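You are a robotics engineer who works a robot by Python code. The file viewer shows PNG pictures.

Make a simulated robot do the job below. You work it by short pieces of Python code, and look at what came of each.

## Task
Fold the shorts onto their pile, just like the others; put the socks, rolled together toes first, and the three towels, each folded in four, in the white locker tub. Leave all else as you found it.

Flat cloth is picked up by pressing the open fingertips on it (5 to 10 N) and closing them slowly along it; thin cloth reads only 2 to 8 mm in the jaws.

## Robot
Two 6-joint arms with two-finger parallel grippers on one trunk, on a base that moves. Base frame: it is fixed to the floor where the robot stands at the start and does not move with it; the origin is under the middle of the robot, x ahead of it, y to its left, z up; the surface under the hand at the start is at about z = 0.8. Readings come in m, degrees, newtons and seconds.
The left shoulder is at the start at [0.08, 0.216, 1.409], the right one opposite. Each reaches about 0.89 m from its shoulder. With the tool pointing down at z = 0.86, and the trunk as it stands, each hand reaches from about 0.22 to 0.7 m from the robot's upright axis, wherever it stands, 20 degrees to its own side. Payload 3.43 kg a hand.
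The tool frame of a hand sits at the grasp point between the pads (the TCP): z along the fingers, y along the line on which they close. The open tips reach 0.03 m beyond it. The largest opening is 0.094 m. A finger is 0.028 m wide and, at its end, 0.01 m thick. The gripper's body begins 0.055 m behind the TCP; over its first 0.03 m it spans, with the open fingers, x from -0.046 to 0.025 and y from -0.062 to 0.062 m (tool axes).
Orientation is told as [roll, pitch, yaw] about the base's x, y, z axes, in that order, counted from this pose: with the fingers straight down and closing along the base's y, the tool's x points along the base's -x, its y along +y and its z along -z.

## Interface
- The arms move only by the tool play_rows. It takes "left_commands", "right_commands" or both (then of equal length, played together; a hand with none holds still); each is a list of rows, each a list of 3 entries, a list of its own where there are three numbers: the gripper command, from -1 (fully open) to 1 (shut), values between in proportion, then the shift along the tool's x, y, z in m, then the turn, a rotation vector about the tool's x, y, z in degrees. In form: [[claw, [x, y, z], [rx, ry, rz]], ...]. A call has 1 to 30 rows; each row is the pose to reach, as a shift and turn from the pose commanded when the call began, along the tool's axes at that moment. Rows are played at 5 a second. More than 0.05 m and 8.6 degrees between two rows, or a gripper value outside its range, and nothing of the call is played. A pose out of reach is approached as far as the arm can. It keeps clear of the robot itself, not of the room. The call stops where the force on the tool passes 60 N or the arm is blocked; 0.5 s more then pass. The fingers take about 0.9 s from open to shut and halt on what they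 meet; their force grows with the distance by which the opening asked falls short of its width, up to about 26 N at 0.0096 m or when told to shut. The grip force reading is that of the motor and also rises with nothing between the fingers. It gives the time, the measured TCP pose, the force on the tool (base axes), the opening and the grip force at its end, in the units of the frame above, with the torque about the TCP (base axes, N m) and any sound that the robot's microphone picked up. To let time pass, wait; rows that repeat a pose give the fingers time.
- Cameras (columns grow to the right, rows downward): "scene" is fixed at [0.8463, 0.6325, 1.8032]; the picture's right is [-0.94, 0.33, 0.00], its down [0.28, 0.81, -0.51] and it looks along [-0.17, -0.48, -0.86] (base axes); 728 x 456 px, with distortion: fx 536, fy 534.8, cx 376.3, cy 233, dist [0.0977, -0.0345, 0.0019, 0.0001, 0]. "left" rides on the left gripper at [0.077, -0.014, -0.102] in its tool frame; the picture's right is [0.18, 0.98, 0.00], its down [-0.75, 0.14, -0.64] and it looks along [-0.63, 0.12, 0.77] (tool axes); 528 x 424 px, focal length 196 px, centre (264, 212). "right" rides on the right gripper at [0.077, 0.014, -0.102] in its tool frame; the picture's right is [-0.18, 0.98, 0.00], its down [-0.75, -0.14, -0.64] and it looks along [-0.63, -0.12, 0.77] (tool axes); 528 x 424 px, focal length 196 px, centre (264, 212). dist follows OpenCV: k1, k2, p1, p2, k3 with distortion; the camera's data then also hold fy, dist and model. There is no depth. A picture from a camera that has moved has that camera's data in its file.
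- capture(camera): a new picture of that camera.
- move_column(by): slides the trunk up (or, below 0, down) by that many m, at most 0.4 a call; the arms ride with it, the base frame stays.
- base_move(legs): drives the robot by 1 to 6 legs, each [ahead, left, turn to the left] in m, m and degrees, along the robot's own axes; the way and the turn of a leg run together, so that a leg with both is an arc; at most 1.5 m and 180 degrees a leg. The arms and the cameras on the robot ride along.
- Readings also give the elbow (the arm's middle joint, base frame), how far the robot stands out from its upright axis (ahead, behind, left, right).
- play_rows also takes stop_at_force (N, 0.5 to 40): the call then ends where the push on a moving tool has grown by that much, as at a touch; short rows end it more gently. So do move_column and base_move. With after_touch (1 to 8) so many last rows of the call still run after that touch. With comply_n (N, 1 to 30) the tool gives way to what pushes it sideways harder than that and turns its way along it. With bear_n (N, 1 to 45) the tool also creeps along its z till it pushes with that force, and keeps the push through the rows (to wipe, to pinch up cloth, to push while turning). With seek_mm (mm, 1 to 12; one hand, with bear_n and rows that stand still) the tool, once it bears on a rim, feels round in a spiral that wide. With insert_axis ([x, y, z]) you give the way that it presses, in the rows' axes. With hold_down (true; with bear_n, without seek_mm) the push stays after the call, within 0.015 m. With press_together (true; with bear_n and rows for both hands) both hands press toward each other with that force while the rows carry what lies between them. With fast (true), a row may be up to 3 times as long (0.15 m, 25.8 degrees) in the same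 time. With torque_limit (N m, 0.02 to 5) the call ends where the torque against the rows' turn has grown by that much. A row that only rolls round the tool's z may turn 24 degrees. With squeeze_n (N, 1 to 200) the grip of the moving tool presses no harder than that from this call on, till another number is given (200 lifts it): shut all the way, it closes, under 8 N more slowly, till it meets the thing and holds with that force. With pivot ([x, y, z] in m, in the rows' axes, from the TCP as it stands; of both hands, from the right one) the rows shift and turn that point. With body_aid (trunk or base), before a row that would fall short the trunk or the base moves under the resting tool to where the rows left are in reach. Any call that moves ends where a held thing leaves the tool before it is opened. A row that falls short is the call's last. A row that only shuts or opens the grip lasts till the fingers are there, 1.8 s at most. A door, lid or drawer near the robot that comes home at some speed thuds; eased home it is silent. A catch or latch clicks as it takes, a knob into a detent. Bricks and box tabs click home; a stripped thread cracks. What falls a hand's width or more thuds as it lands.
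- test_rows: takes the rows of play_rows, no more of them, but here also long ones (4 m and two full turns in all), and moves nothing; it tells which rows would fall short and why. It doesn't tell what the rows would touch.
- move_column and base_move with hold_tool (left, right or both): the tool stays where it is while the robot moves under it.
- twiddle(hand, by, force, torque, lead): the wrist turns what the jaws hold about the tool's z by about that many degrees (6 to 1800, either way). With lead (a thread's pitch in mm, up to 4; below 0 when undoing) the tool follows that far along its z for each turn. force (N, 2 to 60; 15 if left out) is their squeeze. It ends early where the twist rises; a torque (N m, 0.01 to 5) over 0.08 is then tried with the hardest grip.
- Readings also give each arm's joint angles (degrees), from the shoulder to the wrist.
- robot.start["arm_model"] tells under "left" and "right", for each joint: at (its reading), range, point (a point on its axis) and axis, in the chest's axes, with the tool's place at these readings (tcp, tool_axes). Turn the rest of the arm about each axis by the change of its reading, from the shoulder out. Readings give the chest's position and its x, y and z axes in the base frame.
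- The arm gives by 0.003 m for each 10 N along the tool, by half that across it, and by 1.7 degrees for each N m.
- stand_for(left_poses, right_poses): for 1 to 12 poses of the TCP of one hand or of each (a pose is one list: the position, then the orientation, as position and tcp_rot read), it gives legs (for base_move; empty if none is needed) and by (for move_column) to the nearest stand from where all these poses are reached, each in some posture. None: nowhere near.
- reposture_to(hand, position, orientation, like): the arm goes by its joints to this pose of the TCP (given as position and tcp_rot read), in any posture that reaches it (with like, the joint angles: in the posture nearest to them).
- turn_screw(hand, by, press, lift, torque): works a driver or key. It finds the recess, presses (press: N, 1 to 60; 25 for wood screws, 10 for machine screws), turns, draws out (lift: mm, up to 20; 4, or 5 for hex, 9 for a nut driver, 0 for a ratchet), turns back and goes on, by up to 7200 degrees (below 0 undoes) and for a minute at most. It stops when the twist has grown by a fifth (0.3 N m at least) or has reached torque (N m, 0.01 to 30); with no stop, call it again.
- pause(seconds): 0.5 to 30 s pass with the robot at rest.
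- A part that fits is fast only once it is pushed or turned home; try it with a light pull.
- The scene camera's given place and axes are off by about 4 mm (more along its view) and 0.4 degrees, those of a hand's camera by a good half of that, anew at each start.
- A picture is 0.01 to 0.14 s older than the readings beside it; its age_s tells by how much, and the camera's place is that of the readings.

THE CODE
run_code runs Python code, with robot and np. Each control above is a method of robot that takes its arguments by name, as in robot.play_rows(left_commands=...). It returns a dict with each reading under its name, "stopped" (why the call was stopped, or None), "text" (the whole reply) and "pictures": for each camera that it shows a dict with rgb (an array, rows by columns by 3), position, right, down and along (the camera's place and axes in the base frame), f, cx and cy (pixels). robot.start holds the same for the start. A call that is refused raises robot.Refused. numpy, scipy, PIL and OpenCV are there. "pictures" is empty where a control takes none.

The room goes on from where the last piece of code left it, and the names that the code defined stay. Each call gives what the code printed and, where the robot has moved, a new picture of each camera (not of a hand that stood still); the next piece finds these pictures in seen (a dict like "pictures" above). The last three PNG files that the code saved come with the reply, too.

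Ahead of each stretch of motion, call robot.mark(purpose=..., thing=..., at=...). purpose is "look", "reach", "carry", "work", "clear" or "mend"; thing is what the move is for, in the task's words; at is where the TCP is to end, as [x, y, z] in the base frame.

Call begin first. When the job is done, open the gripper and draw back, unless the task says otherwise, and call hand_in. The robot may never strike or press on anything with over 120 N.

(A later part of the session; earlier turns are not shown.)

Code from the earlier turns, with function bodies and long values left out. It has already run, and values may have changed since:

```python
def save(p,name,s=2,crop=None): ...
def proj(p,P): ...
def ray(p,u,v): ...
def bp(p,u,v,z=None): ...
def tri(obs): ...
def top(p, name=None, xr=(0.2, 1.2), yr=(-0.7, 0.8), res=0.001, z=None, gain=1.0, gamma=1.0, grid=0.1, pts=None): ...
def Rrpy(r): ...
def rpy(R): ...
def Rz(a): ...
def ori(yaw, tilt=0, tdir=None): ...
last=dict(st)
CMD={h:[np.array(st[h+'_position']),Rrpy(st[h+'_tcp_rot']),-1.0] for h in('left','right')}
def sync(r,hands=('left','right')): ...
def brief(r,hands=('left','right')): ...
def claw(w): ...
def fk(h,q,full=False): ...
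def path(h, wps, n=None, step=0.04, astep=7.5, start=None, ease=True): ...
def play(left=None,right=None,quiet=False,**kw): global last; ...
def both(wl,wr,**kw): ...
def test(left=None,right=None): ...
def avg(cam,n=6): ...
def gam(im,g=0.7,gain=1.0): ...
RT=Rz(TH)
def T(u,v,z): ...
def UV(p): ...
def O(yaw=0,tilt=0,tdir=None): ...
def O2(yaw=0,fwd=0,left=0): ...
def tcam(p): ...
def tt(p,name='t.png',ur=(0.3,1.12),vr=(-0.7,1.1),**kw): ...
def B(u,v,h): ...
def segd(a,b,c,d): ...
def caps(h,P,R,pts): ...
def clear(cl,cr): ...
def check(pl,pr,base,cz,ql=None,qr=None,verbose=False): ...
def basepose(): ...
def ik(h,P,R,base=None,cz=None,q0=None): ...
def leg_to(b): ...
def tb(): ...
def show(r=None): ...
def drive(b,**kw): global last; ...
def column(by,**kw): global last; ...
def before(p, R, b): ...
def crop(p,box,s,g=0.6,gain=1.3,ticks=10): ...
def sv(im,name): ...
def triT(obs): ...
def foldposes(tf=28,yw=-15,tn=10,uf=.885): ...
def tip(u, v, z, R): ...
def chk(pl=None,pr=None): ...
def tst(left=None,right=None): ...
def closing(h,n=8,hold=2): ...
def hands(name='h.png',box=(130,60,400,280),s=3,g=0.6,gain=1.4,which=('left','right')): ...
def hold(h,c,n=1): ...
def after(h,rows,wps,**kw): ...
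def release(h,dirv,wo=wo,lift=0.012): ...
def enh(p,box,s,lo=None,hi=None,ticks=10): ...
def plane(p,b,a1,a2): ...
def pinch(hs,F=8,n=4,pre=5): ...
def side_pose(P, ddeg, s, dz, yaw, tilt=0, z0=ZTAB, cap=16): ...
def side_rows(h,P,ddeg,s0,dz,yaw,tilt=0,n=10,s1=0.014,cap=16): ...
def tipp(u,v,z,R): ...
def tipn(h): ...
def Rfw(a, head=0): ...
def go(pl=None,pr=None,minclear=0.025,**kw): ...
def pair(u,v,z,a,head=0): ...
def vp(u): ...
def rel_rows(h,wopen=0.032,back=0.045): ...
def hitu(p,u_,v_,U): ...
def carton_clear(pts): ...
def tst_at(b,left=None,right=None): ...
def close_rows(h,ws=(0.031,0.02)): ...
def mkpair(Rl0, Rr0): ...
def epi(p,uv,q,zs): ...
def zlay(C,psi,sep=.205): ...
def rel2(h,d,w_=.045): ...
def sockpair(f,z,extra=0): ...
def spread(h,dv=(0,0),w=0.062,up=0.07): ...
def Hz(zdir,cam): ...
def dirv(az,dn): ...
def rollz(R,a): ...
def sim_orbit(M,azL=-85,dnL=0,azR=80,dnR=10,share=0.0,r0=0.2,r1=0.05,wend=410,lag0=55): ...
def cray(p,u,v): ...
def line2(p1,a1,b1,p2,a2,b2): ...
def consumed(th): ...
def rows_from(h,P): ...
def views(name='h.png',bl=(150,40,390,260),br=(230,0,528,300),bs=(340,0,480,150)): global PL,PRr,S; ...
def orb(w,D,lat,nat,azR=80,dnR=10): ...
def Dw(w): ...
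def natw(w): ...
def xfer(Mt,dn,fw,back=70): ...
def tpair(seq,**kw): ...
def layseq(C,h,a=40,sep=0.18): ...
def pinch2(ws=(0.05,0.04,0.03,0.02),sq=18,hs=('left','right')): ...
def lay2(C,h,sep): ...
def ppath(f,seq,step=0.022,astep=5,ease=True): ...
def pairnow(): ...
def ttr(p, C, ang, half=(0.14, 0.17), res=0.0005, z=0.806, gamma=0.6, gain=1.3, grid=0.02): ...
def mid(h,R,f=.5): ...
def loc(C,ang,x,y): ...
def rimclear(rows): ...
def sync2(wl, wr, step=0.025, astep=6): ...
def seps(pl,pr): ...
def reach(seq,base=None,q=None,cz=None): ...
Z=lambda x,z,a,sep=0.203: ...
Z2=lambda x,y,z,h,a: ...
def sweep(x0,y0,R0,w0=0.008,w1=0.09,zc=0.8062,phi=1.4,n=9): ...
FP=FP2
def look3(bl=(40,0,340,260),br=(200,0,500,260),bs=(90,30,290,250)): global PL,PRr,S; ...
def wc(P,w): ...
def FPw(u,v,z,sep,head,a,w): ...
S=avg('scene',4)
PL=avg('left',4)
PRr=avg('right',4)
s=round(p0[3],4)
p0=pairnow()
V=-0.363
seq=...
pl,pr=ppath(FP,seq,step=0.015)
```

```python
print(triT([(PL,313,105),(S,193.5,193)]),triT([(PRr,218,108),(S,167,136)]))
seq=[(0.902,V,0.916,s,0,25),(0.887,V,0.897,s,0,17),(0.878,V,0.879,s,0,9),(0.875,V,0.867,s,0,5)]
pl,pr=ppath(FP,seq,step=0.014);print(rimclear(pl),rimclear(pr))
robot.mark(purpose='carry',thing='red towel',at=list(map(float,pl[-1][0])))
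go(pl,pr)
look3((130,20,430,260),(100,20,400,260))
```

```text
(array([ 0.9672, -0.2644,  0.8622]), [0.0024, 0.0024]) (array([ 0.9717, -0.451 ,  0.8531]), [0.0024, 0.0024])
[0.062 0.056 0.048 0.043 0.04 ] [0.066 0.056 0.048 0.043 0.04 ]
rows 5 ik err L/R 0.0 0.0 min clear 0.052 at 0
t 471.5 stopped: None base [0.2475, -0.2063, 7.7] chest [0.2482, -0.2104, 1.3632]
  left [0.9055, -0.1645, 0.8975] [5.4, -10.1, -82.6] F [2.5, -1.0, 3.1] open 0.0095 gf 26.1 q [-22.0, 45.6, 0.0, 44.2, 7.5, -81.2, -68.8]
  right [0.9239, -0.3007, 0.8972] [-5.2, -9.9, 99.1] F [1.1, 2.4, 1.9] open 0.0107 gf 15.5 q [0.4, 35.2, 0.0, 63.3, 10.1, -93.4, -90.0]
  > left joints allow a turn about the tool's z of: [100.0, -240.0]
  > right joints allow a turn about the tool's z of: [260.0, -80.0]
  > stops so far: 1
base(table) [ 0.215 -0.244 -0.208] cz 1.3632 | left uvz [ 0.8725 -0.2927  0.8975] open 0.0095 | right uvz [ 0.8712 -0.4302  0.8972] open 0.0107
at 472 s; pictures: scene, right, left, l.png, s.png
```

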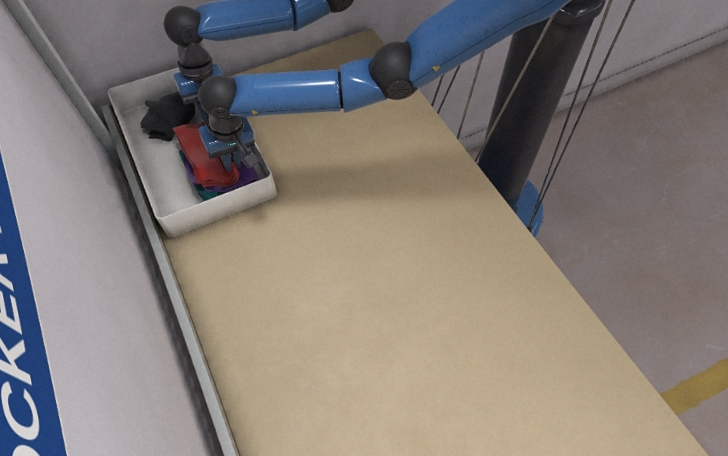

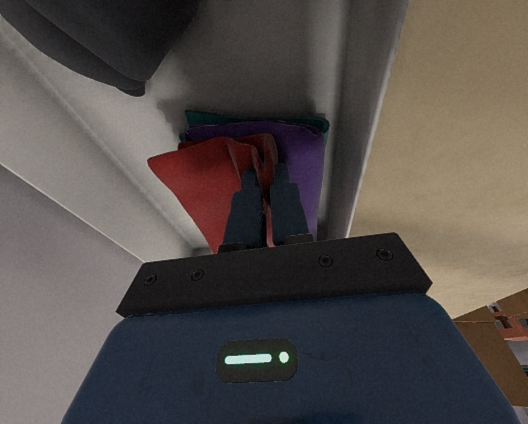

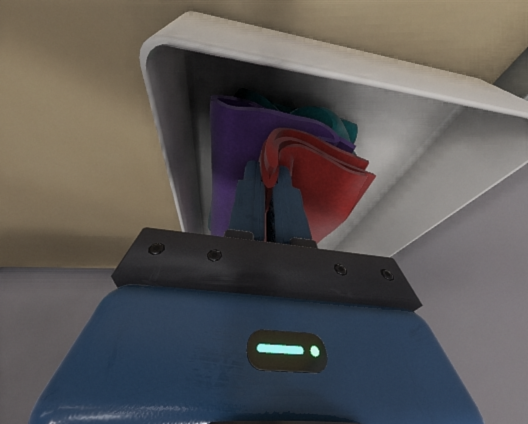

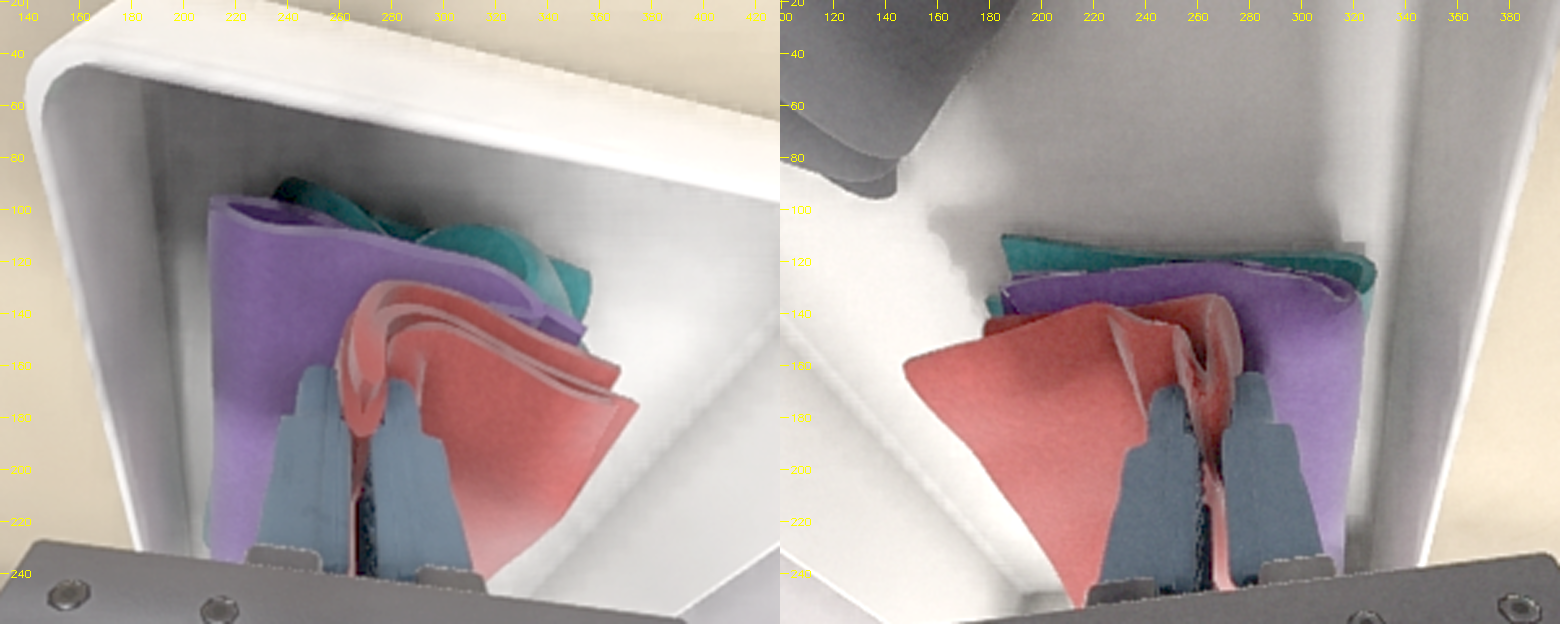

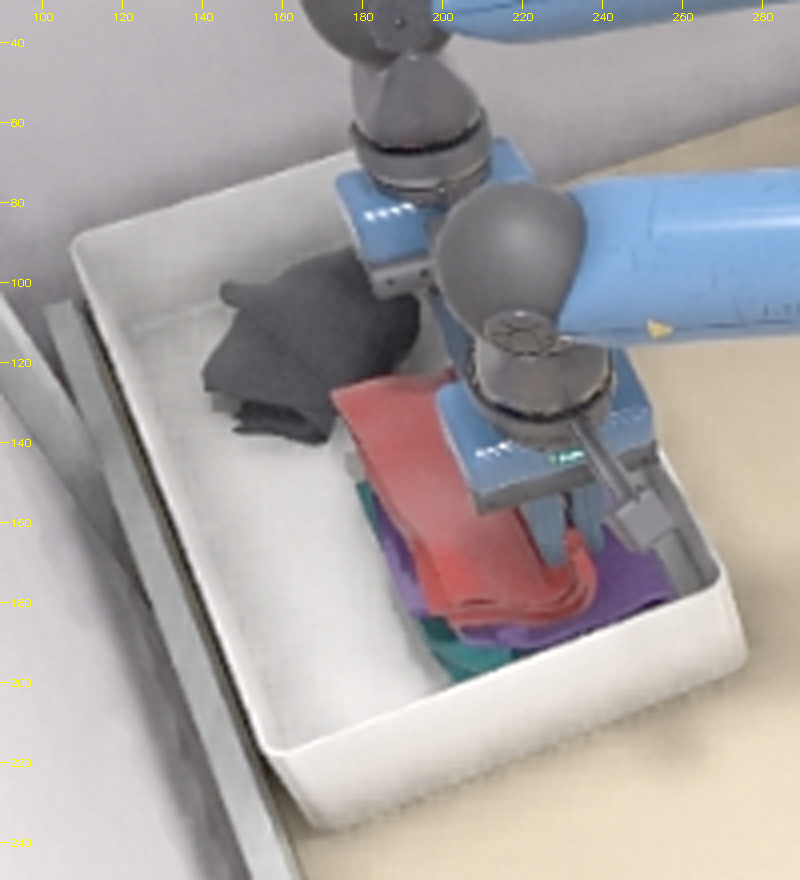

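```python
rel=[(0.871,V,0.867,s,0,4,0.018),(0.866,V,0.867,s,0,2,0.026),(0.862,V,0.868,s,0,1,0.031),(0.860,V,0.870,s,0,1,0.032)]
Q=[FPw(*x) for x in rel];pl=[q[0] for q in Q];pr=[q[1] for q in Q]
a,b=ppath(FPw,[rel[-1],(0.858,V,0.892,s,0,1,0.032),(0.855,V,0.92,s,0,3,0.036),(0.845,V,0.965,s,0,8,0.045)],step=0.02)
pl+=a;pr+=b
print(rimclear(pl),rimclear(pr))
robot.mark(purpose='clear',thing='red towel',at=list(map(float,pl[-1][0])))
if min(rimclear(pl).min(),rimclear(pr).min())>=0.009: go(pl,pr)
look3((130,20,430,260),(100,20,400,260))
```

```text
[0.028 0.02  0.013 0.011 0.01  0.022 0.042 0.061 0.075] [0.028 0.02  0.013 0.011 0.01  0.022 0.042 0.061 0.075]
rows 9 ik err L/R 0.0 0.0 min clear 0.052 at 0
t 474.4 stopped: None base [0.2475, -0.2063, 7.7] chest [0.2485, -0.2107, 1.3632]
  left [0.874, -0.1697, 0.995] [8.1, -10.1, -83.0] F [0.4, 0.1, 2.0] open 0.0451 gf 0.1 q [-23.7, 39.1, 0.0, 73.8, 6.2, -101.4, -64.8]
  right [0.8933, -0.3055, 0.9947] [-7.9, -9.7, 99.5] F [-1.0, -0.6, 1.2] open 0.0449 gf 0.0 q [0.4, 31.7, 0.0, 87.1, 10.5, -110.8, -86.7]
  > left joints allow a turn about the tool's z of: [100.0, -230.0]
  > right joints allow a turn about the tool's z of: [260.0, -80.0]
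  > stops so far: 1
base(table) [ 0.216 -0.244 -0.208] cz 1.3632 | left uvz [ 0.8406 -0.2934  0.995 ] open 0.0451 | right uvz [ 0.8402 -0.4305  0.9947] open 0.0449
at 474 s; pictures: scene, right, left, l.png, s.png
```

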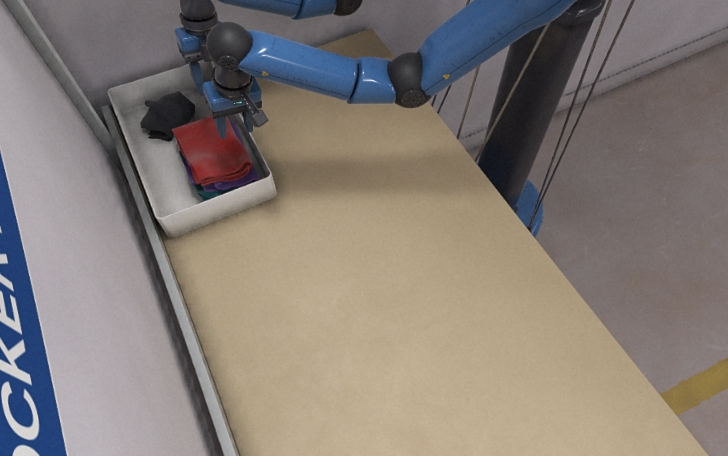

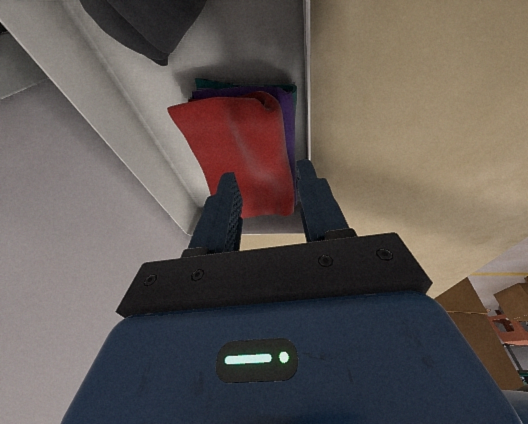

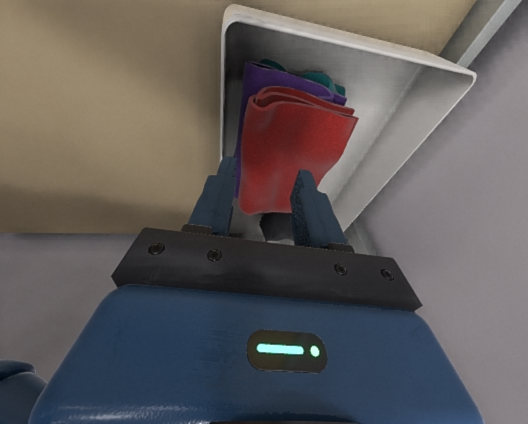

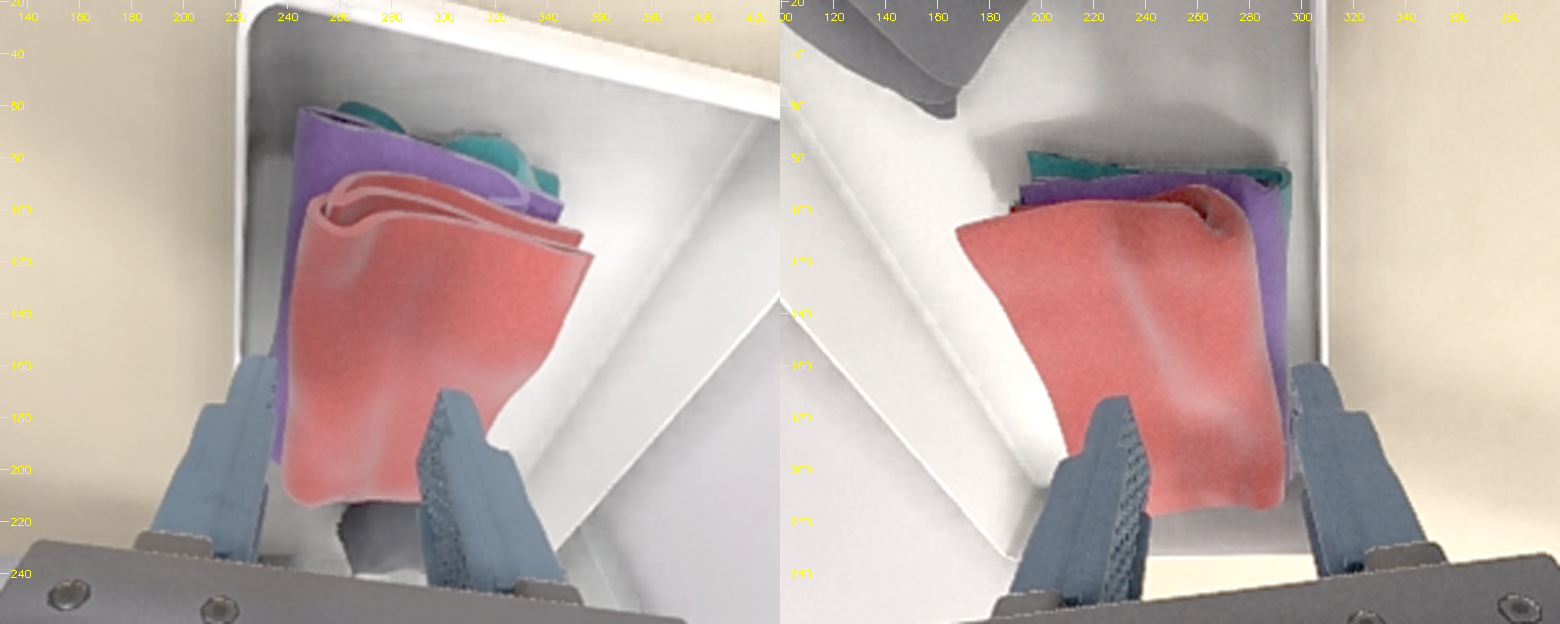

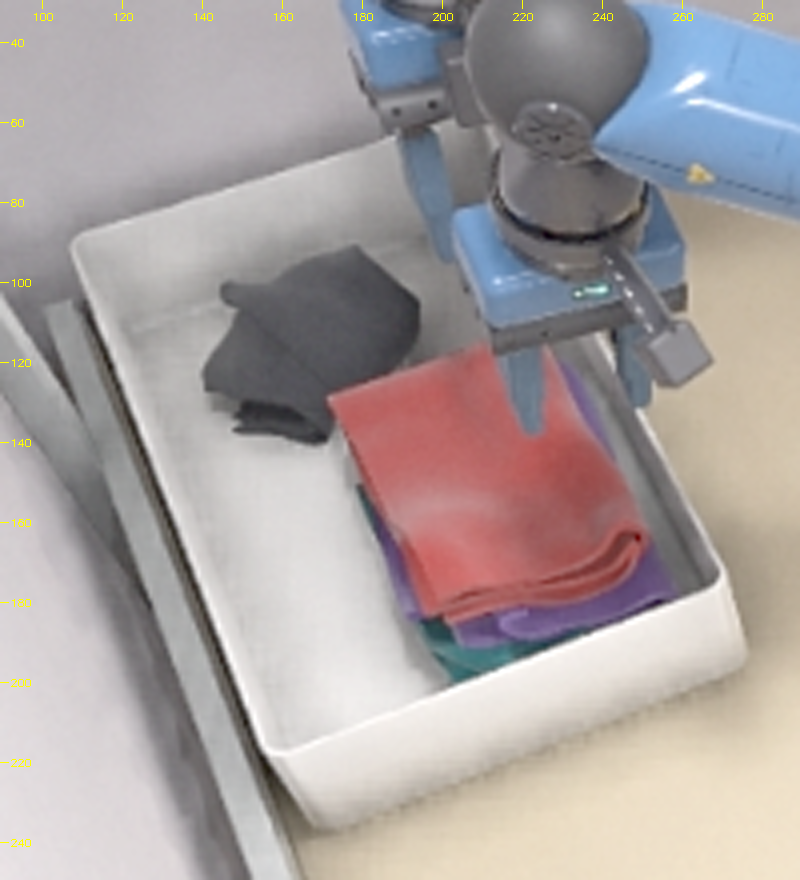

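```python
S=avg('scene',12);PL=avg('left',12);PRr=avg('right',12)
sv(crop(PL,(235,45,375,135),9,.5,1.5,10),'l.png');sv(crop(S,(170,140,275,210),11,.6,1.4,10),'s.png');sv(crop(PRr,(160,65,305,135),9,.5,1.5,10),'r.png')
print('red far-open top',triT([(PL,357.5,117.5),(S,196,183)]))
print('red far-open bottom',triT([(PL,352.5,109),(S,202.5,185)]))
print('red far-closed',triT([(PRr,167.5,108),(S,171.5,129)]))
print('red near-open',triT([(PL,251,105),(S,248,163),(PRr,287,214)]))
print('red near-closed',triT([(PL,247,211),(PRr,272,108)]))
```

```text
red far-open top (array([ 0.9545, -0.2769,  0.8749]), [0.0028, 0.0028])
red far-open bottom (array([ 0.9449, -0.2696,  0.8716]), [0.0039, 0.0039])
red far-closed (array([ 0.9562, -0.4533,  0.8662]), [0.0023, 0.0023])
red near-open (array([ 0.8398, -0.2776,  0.8778]), [0.0042, 0.0046, 0.0039])
red near-closed (array([ 0.8481, -0.4424,  0.8791]), [0.0055, 0.0055])
at 474 s; pictures: l.png, s.png, r.png
```

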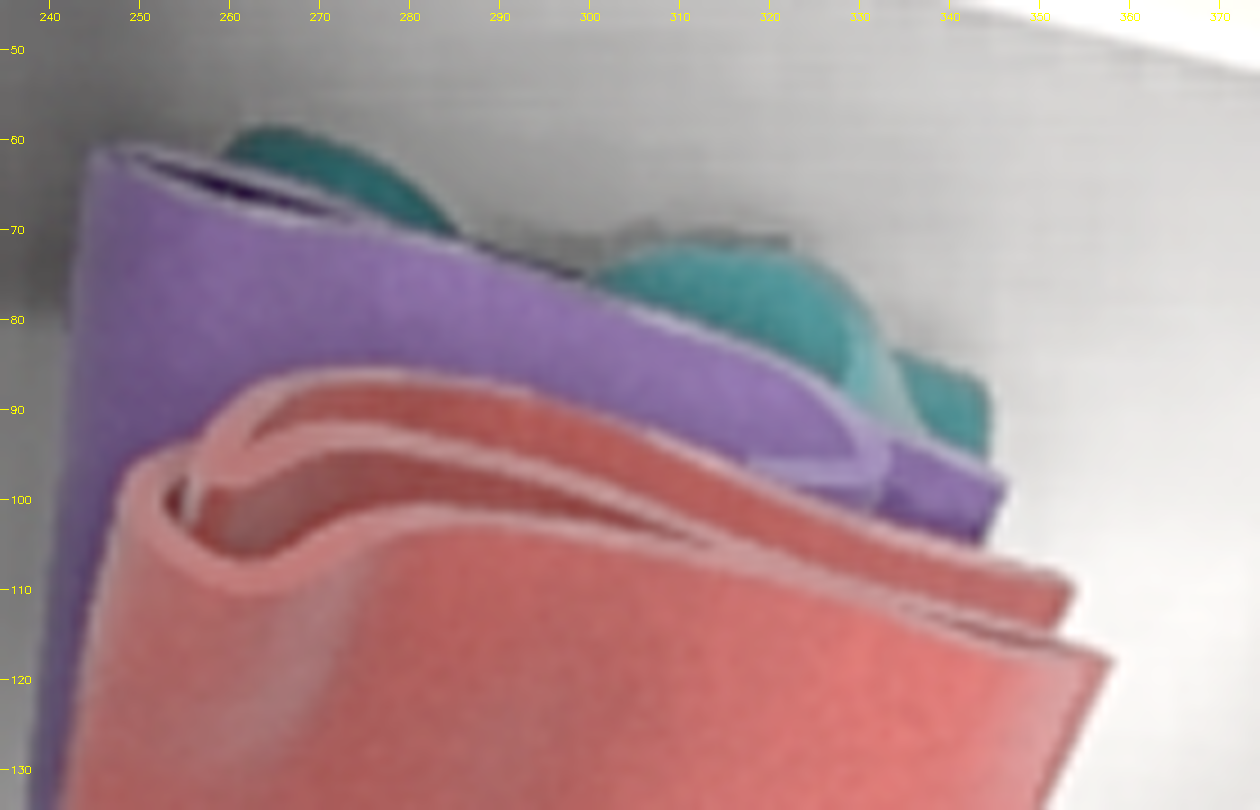

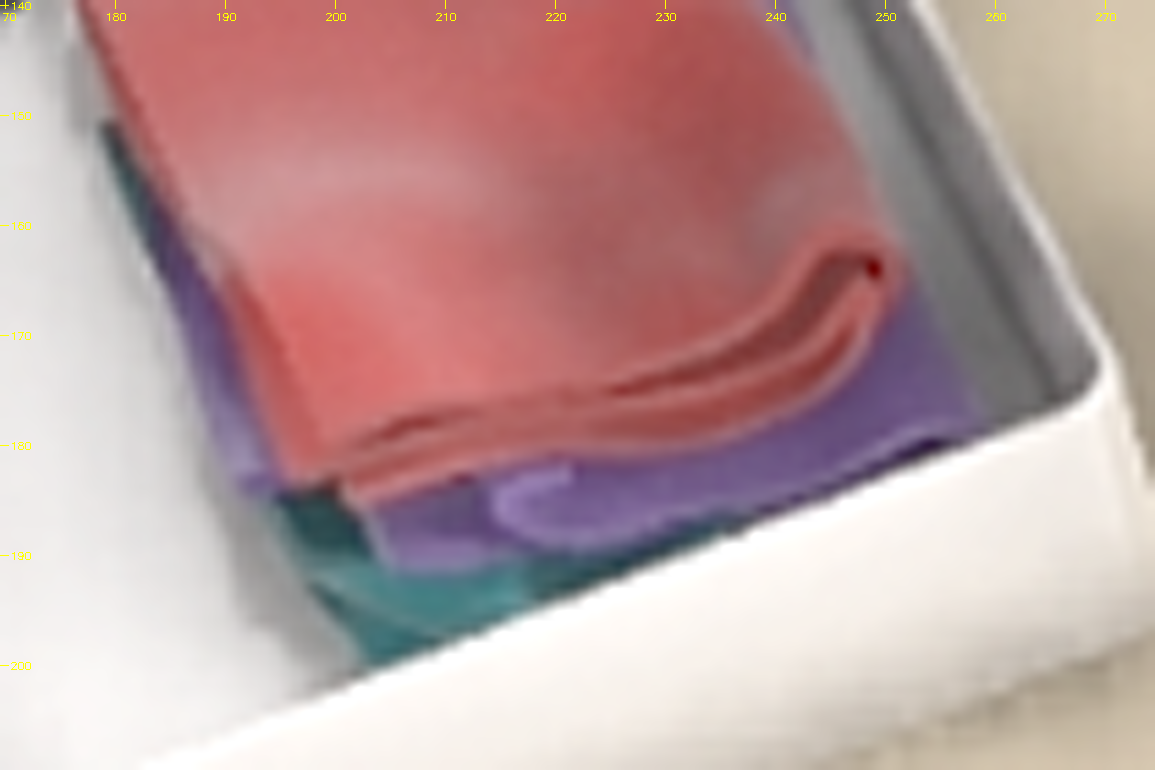

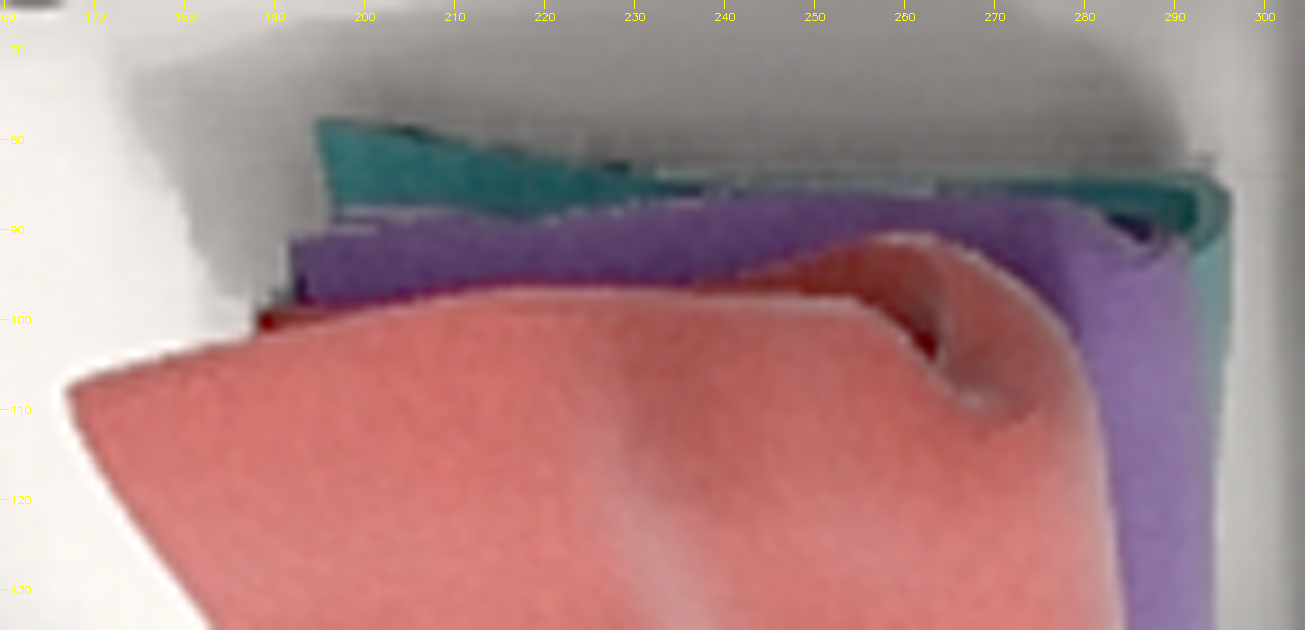

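```python
PL0,PR0,S0=PL,PRr,S
for n,a,b in [('flap tip',(318,96),(221.5,182.5)),('flap roll',(333,95.5),(214,185.5)),('2nd corner',(346,98),(205,191)),('red bottom corner',(353.5,109.5),(201.5,185)),('red top corner',(358,118),(196,183)),('purple fold',(245,61),(259,178))]:
    print(n,triT([(PL,*a),(S,*b)]))
print('L cam',UV(PL['position']))
print('rim',[UV(bp(PL,x,y,0.881)).round(4) for x,y in[(236,4),(300,24),(400,53),(474,72)]])
# finger outline in the tool frame
R=Rrpy(last['left_tcp_rot']);P=np.array(last['left_position'])
def toolpt(p,x,y,X=0.013):
    d=R.T@ray(p,x,y);o=R.T@(p['position']-P);return (o+d*(X-o[0])/d[0]).round(4)
for px in [(234,156),(222,157),(216,174),(207,175),(197,200),(188,224),(229,225)]:print(px,toolpt(PL,*px))
def side(az,t,cam):
    d=np.array([np.sin(np.radians(t))*np.cos(np.radians(az)),np.sin(np.radians(t))*np.sin(np.radians(az)),-np.cos(np.radians(t))])
    x=np.array([-np.sin(np.radians(az)),np.cos(np.radians(az)),0])*cam
    Rt=np.c_[x,np.cross(d,x),d];return RT@Rt
for cz in (1.363,1.28,1.22):
  for az in(-60,-75,-90):
    for cam in(1,-1):
        Rr=side(az,38,cam);q,e,_=ik('left',tipp(0.945,-0.295,0.865,Rr),Rr,None,cz,last['left_joint angles']);print(cz,az,cam,e,q)
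```

```text
flap tip (array([ 0.9075, -0.2677,  0.8585]), [0.0037, 0.0037])
flap roll (array([ 0.9236, -0.2649,  0.8605]), [0.0027, 0.0027])
2nd corner (array([ 0.9452, -0.2681,  0.8503]), [0.0028, 0.0028])
red bottom corner (array([ 0.9466, -0.2702,  0.8716]), [0.0036, 0.0036])
red top corner (array([ 0.9546, -0.2768,  0.8756]), [0.0031, 0.0031])
purple fold (array([ 0.8295, -0.2568,  0.8369]), [0.0024, 0.0024])
L cam [ 0.81436736 -0.20042988  1.0791    ]
rim [array([ 0.819 , -0.2161,  0.881 ]), array([ 0.8668, -0.2181,  0.881 ]), array([ 0.9591, -0.2204,  0.881 ]), array([ 1.0442, -0.221 ,  0.881 ])]
(234, 156) [ 0.013  -0.0242  0.0333]
(222, 157) [ 0.013  -0.032   0.0284]
(216, 174) [ 0.013  -0.0317  0.0043]
(207, 175) [ 0.013  -0.0365  0.0015]
(197, 200) [ 0.013  -0.036  -0.0233]
(188, 224) [ 0.013  -0.0354 -0.0405]
(229, 225) [ 0.013  -0.0182 -0.0379]
1.363 -60 1 0.0 [ -13.5   45.9    0.    34.9   32.1  -56.9 -148.4]
1.363 -60 -1 0.0 [-13.5  45.9   0.   35.   32.1 -56.9  31.6]
1.363 -75 1 11.3 [ -11.8   57.3    0.    12.5   40.3  -55.7 -171.5]
1.363 -75 -1 11.2 [-11.8  57.3   0.   12.5  40.3 -55.7   8.4]
1.363 -90 1 42.2 [ -12.2   53.1    0.    24.7   34.6  -66.  -172. ]
1.363 -90 -1 34.8 [-11.1  58.1   0.   12.5  40.  -61.5  -3.4]
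1.28 -60 1 0.0 [ -13.5   42.9    0.    55.5   27.9  -72.2 -138.6]
1.28 -60 -1 0.0 [-13.5  42.9   0.   55.6  27.9 -72.3  41.4]
1.28 -75 1 0.0 [ -11.5   51.4    0.    39.3   34.8  -74.6 -158. ]
1.28 -75 -1 0.0 [-11.5  51.4   0.   39.4  34.8 -74.6  22.1]
1.28 -90 1 16.7 [ -11.    58.4    0.    26.5   36.4  -76.4 -172. ]
1.28 -90 -1 10.9 [-10.6  64.8   0.   12.5  39.  -71.3   0.5]
1.22 -60 1 0.0 [ -13.5   44.4    0.    63.6   26.8  -80.7 -134.1]
1.22 -60 -1 0.0 [-13.5  44.4   0.   63.6  26.8 -80.7  45.9]
1.22 -75 1 0.0 [ -11.5   51.3    0.    50.4   33.6  -83.6 -151.7]
1.22 -75 -1 0.0 [-11.5  51.2   0.   50.4  33.6 -83.6  28.3]
1.22 -90 1 1.5 [ -10.4   63.8    0.    25.2   37.5  -82.4 -172. ]
1.22 -90 -1 0.0 [-10.4  65.3   0.   22.   37.7 -81.3   6.7]
at 474 s; pictures: none, as the robot has not moved
```

```python
AZ,TL=-62,42
Rs=side(AZ,TL,-1);Rt=RT.T@Rs;dS=Rt[:,2];nS=Rt[:,1]*(-np.sign(Rt[2,1]));print(dS,nS)
def padpose(Pp,w,R=None):
    R=Rs if R is None else R;Rt=RT.T@R;n=Rt[:,1]*(-np.sign(Rt[2,1]));c=np.array(Pp)-n*w/2
    return (tipp(*c,R),R,claw(w))
def rimclear2(rows):
    out=[]
    for p,R,c in rows:
        w=max((1-c)/2*0.094,0.006)
        pts=[[x,y,z] for x in np.linspace(-0.046,0.025,6) for y in np.linspace(-0.062,0.062,13) for z in np.linspace(-0.055,-0.11,4)]
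        pts+=[[x,s_*(w/2+(0.015 if z<0.004 else 0.01)),z] for x in(-.014,0,.014) for s_ in(-1,1) for z in np.linspace(-0.055,0.03,30)]
        pts+=[[0.077+a,-0.014+b,-0.102+c_] for a in(-.02,.02) for b in(-.02,.02) for c_ in(-.02,.02)]
        Q=(np.array(p)+np.array(pts)@R.T)@RT;dz=np.maximum(Q[:,2]-0.882,0)
        out.append(min(np.hypot(np.maximum(np.abs(Q[:,0]-0.81)-0.003,0),dz).min(),np.hypot(np.maximum(np.abs(Q[:,1]+0.223)-0.004,0),dz).min()))
    return np.round(out,3)
E=np.array([0.943,-0.266,0.868])
g=padpose(E+0.013*dS,0.034);pre=padpose(E-0.022*dS,0.034)
print(rimclear2([pre,g]),ik('left',g[0],g[1],None,None,last['left_joint angles'])[:2])
m=mid('left',Rs,0.55)
wl=[(tipp(0.89,-0.27,0.945,m),m,claw(0.038)),pre]
pl,_=sync2(wl,[tuple(CMD['right'])]*2,step=0.025,astep=7)
print(len(pl),rimclear2(pl),tst(pl)[:200]);o=chk(pl,None)
robot.mark(purpose='mend',thing='purple towel',at=list(map(float,pl[-1][0])))
if rimclear2(pl).min()>0.006: go(pl,None)
PL=avg('left',8);S=avg('scene',4)
sv(crop(PL,(150,60,400,260),5,.5,1.5,10),'l.png')
```

```text
[ 0.31413779 -0.59080726 -0.74314483] [-0.34888536  0.65615793 -0.66913061]
[0.007 0.003] (array([-11.2,  47.2,   0. ,  31.3,  38.8, -55.6,  23.4]), 0.0)
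18 [0.077 0.077 0.077 0.077 0.077 0.071 0.065 0.06  0.054 0.049 0.043 0.037 0.032 0.027 0.021 0.015 0.011 0.007] every row is in reach
rows 18 ik err L/R 0.0 0.0 min clear 0.057 at 0
rows 18 ik err L/R 0.0 0.0 min clear 0.057 at 0
t 478.4 stopped: None base [0.2475, -0.2063, 7.7] chest [0.249, -0.2106, 1.3632]
  left [0.9579, -0.1095, 0.9183] [-42.0, 0.1, 36.5] F [-0.5, 0.6, 1.3] open 0.035 gf 0.1 q [-9.3, 40.0, 0.0, 49.7, 35.6, -65.6, 29.8]
  > left joints allow a turn about the tool's z of: [200.0, -140.0]
  > stops so far: 1
base(table) [ 0.216 -0.244 -0.208] cz 1.3632 | left uvz [ 0.9323 -0.2458  0.9183] open 0.035 | right uvz [ 0.8404 -0.4314  0.9942] open 0.0449
at 478 s; pictures: scene, left, l.png
```

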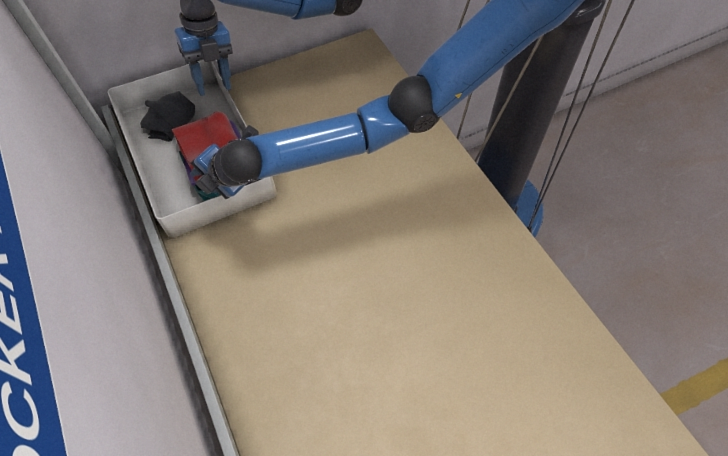

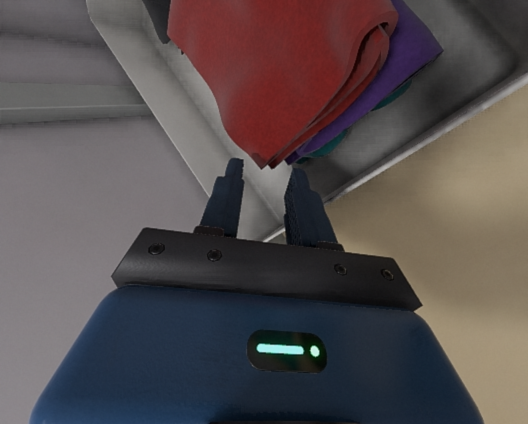

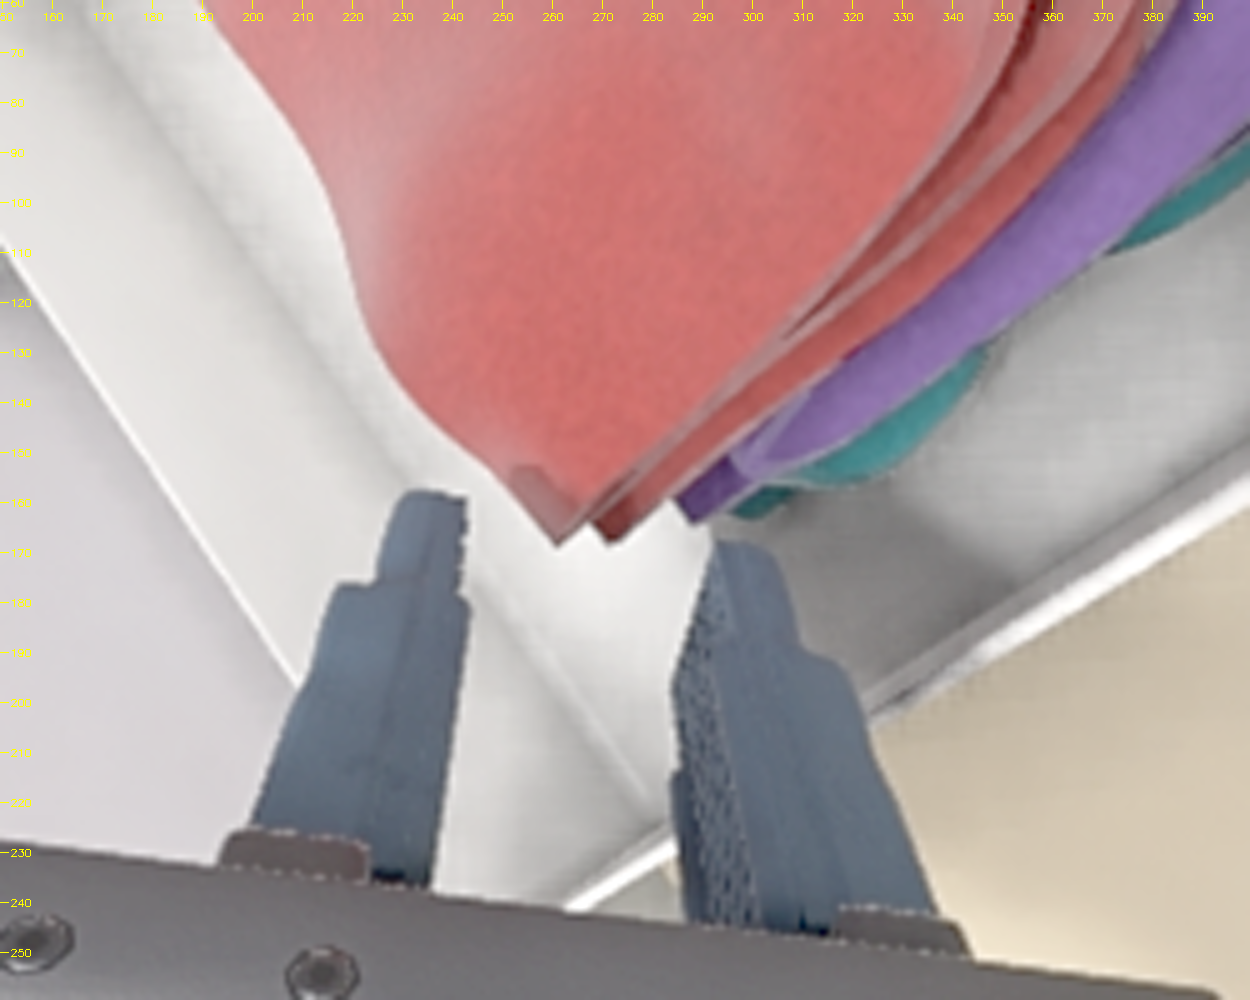

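```python
pts={}
for n,a,s_,b in [('flap tip',(318,96),(221.5,182.5),(311,137.5)),('flap roll',(333,95.5),(214,185.5),(298,154.5)),('2nd corner',(346,98),(205,191),(288,164)),('red bottom corner',(353.5,109.5),(201.5,185),(271.5,168.5)),('red top corner',(358,118),(196,183),(261,169))]:
    print(n,triT([(PL0,*a),(PL,*b)]),triT([(S0,*s_),(PL,*b)]),triT([(PL0,*a),(PL,*b),(S0,*s_)]))
    pts[n]=triT([(PL0,*a),(PL,*b),(S0,*s_)])[0]
print(UV(PL['position']))
c=tipn('left');print('tips',c)
xS=Rt[:,0]
for n,p in pts.items():
    d=p-c;print(n,'x',round(d@xS,4),'n',round(d@nS,4),'along',round(d@dS,4))
print('rim in this picture',[UV(bp(PL,x,y,0.881)).round(4) for x,y in[(330,203),(365,180),(399,159),(270,239),(330,198),(399,153)]])
```

```text
flap tip (array([ 0.9125, -0.272 ,  0.855 ]), [0.0005, 0.0005]) (array([ 0.9077, -0.2685,  0.8581]), [0.0041, 0.0041]) (array([ 0.9085, -0.2689,  0.8588]), [0.0022, 0.003, 0.0052])
flap roll (array([ 0.9236, -0.2662,  0.8661]), [0.001, 0.001]) (array([ 0.9241, -0.2655,  0.8611]), [0.0037, 0.0037]) (array([ 0.9244, -0.2658,  0.8614]), [0.0011, 0.0031, 0.0043])
2nd corner (array([ 0.9462, -0.27  ,  0.8534]), [0.0007, 0.0007]) (array([ 0.9454, -0.2686,  0.8507]), [0.0034, 0.0034]) (array([ 0.9459, -0.269 ,  0.8511]), [0.0014, 0.0027, 0.0041])
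red bottom corner (array([ 0.9474, -0.2723,  0.8752]), [0.0002, 0.0002]) (array([ 0.9464, -0.2701,  0.8724]), [0.0038, 0.0038]) (array([ 0.9471, -0.2709,  0.8728]), [0.0022, 0.0027, 0.0049])
red top corner (array([ 0.9558, -0.2787,  0.8777]), [0.0001, 0.0001]) (array([ 0.9543, -0.2763,  0.8762]), [0.003, 0.003]) (array([ 0.9549, -0.2772,  0.8766]), [0.0022, 0.002, 0.0041])
[ 0.83790493 -0.23183232  1.0041    ]
tips [ 0.9417 -0.2635  0.896 ]
flap tip x 0.0318 n 0.0329 along 0.0204
flap roll x 0.0164 n 0.0277 along 0.0216
2nd corner x -0.0011 n 0.025 along 0.0379
red bottom corner x -0.0013 n 0.0088 along 0.0233
red top corner x -0.0052 n -0.0006 along 0.0267
rim in this picture [array([ 0.9164, -0.2219,  0.881 ]), array([ 0.888 , -0.2232,  0.881 ]), array([ 0.868 , -0.2235,  0.881 ]), array([ 0.997 , -0.2211,  0.881 ]), array([ 0.9141, -0.2249,  0.881 ]), array([ 0.8665, -0.2262,  0.881 ])]
at 478 s; pictures: none, as the robot has not moved
```

```python
Rs2=side(AZ,39,-1)
Pp0=tipn('left')+nS*0.0175
Pp=Pp0+0.036*dS-0.003*xS;print(Pp)
g=padpose(Pp,0.034,Rs2)
pl=path('left',[g],step=0.012)
pl+=[(g[0],g[1],claw(0.022)),(g[0],g[1],1.0)]
print(rimclear2(pl))
robot.mark(purpose='mend',thing='purple towel',at=list(map(float,pl[-1][0])))
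go(pl[:-2],None)
PL=avg('left',6)
sv(crop(PL,(170,80,380,240),6,.5,1.5,10),'l.png')
```

```text
[ 0.94955231 -0.27187788  0.857537  ]
[0.006 0.002 0.003 0.003 0.009 0.016]
rows 4 ik err L/R 0.0 0.0 min clear 0.133 at 3
t 479.8 stopped: None base [0.2475, -0.2063, 7.7] chest [0.2487, -0.2106, 1.3632]
  left [0.9749, -0.1276, 0.8919] [-39.0, 0.1, 36.4] F [-0.6, 1.2, -0.4] open 0.0342 gf 0.1 q [-11.6, 49.6, 0.0, 27.7, 35.8, -55.7, 25.1]
  > left joints allow a turn about the tool's z of: [190.0, -140.0]
  > stops so far: 1
base(table) [ 0.216 -0.244 -0.208] cz 1.3632 | left uvz [ 0.9465 -0.2662  0.8919] open 0.0342 | right uvz [ 0.8402 -0.4312  0.9943] open 0.0449
at 480 s; pictures: scene, left, l.png
```

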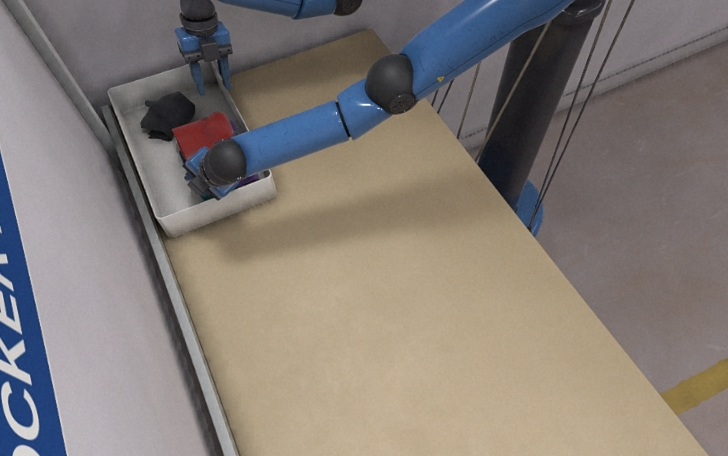

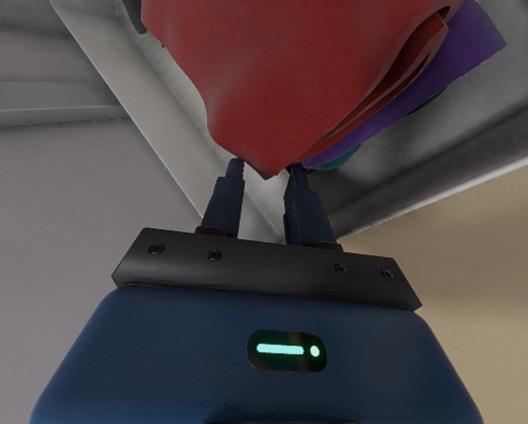

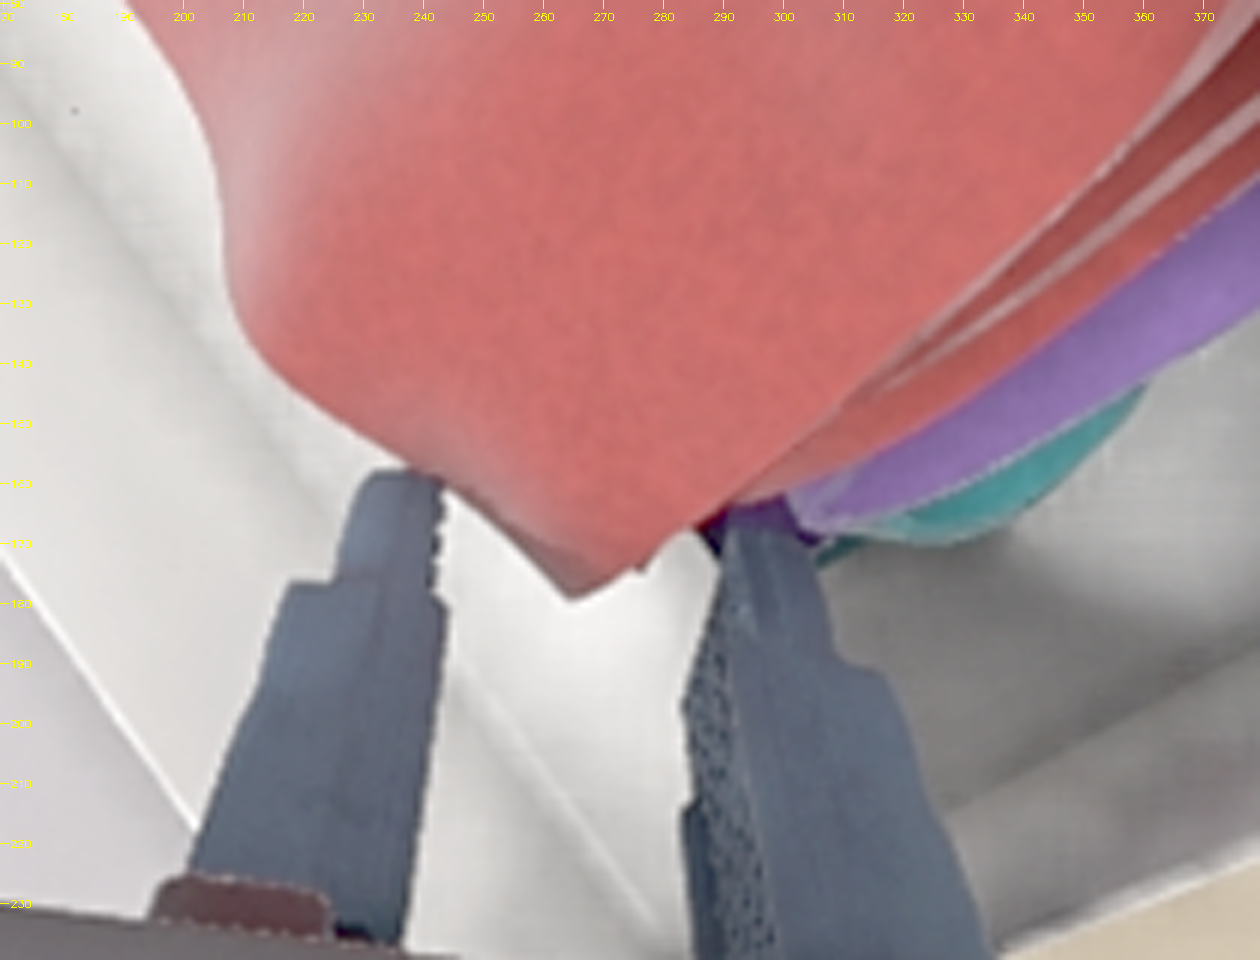

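```python
d_=np.abs(avg('scene',4)['rgb'].astype(float)-S0['rgb']).mean(2)
Sx=avg('scene',4)
sv(np.hstack([crop(S0,(95,50,290,250),3.5,.6,1.3,20),crop(Sx,(95,50,290,250),3.5,.6,1.3,20)]),'s.png')
```

```text
at 480 s; pictures: s.png
```

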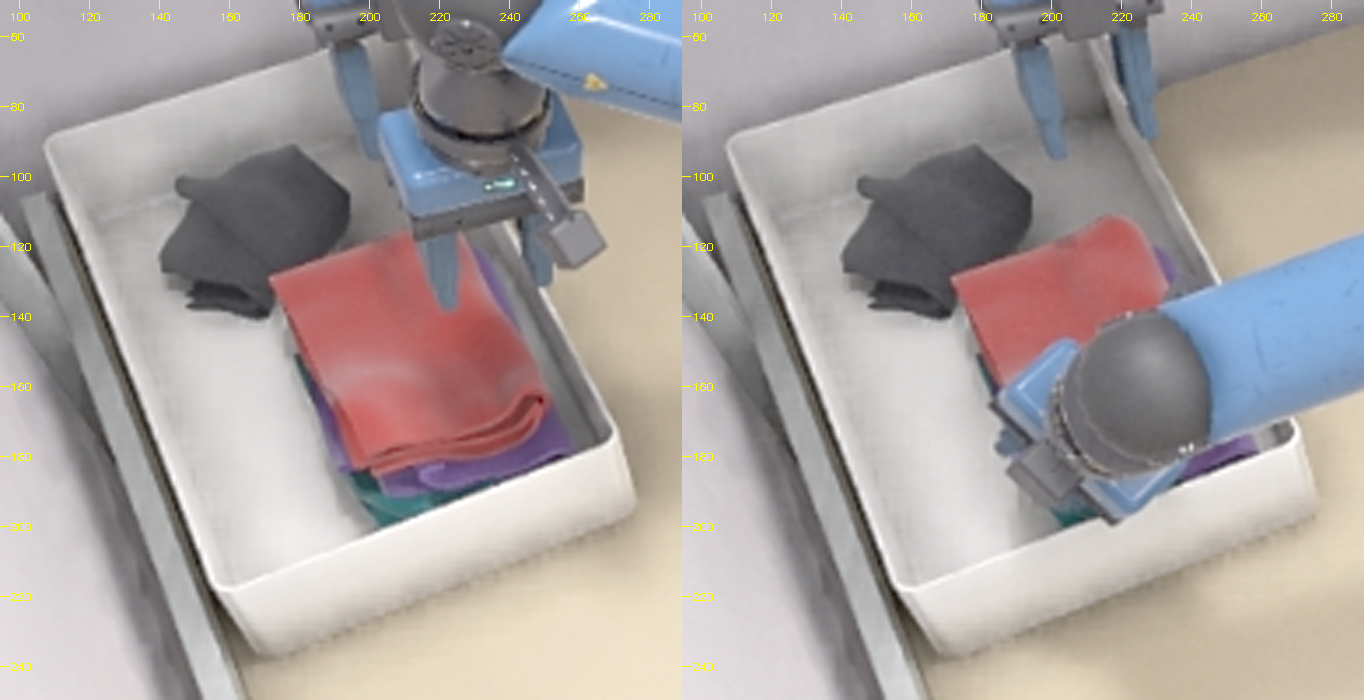

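```python
Rt2=RT.T@Rs2;d2=Rt2[:,2];n2=Rt2[:,1]*(-np.sign(Rt2[2,1]));x2=Rt2[:,0]
c0=UV(CMD['left'][0])+0.03*d2
def cp(c,w,R=Rs2): return (tipp(*c,R),R,claw(w) if w>0 else 1.0)
c1=c0-0.008*n2+0.004*d2+0.002*x2
pl=[cp(c0+(c1-c0)*0.25,0.026),cp(c0+(c1-c0)*0.6,0.018),cp(c1,0),cp(c1,0)]
robot.mark(purpose='mend',thing='purple towel',at=list(map(float,pl[-1][0])))
play(pl,None,squeeze_n=12);show()
PL=avg('left',4);im1=crop(PL,(170,80,380,240),4,.5,1.5,10)
if last['left_opening']>0.003:
    c2=c1+np.array([0.008,0.002,0.04])
    pl=path('left',[cp(c2,0)],step=0.012)
    robot.mark(purpose='mend',thing='purple towel',at=list(map(float,pl[-1][0])))
    play(pl,None);show()
PL=avg('left',6);S=avg('scene',6);PRr=avg('right',4)
sv(np.hstack([im1,crop(PL,(170,80,380,240),4,.5,1.5,10)]),'l.png');sv(crop(S,(150,110,290,230),6,.6,1.3,10),'s.png');sv(crop(PRr,(140,60,340,250),4,.5,1.5,10),'r.png')
```

```text
t 481.9 stopped: None base [0.2475, -0.2063, 7.7] chest [0.249, -0.2107, 1.3632]
  left [0.9786, -0.1358, 0.8938] [-38.9, 0.2, 36.4] F [-1.4, 1.4, 0.7] open 0.0043 gf 21.3 q [-12.4, 52.0, 0.0, 23.5, 36.3, -53.8, 24.5]
  > left joints allow a turn about the tool's z of: [190.0, -140.0]
  > stops so far: 1
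base(table) [ 0.216 -0.244 -0.208] cz 1.3632 | left uvz [ 0.949  -0.2748  0.8938] open 0.0043 | right uvz [ 0.8404 -0.4314  0.9942] open 0.0449
t 483.3 stopped: None base [0.2475, -0.2063, 7.7] chest [0.2488, -0.2107, 1.3632]
  left [0.9858, -0.1325, 0.9332] [-38.8, 0.2, 36.4] F [0.8, 2.3, 0.6] open 0.0046 gf 13.6 q [-12.0, 49.7, 0.0, 35.3, 32.8, -62.0, 30.7]
  > left joints allow a turn about the tool's z of: [200.0, -140.0]
  > stops so far: 1
base(table) [ 0.216 -0.244 -0.208] cz 1.3632 | left uvz [ 0.9566 -0.2726  0.9332] open 0.0046 | right uvz [ 0.8403 -0.4313  0.9943] open 0.0449
at 483 s; pictures: scene, left, l.png, s.png, r.png
```

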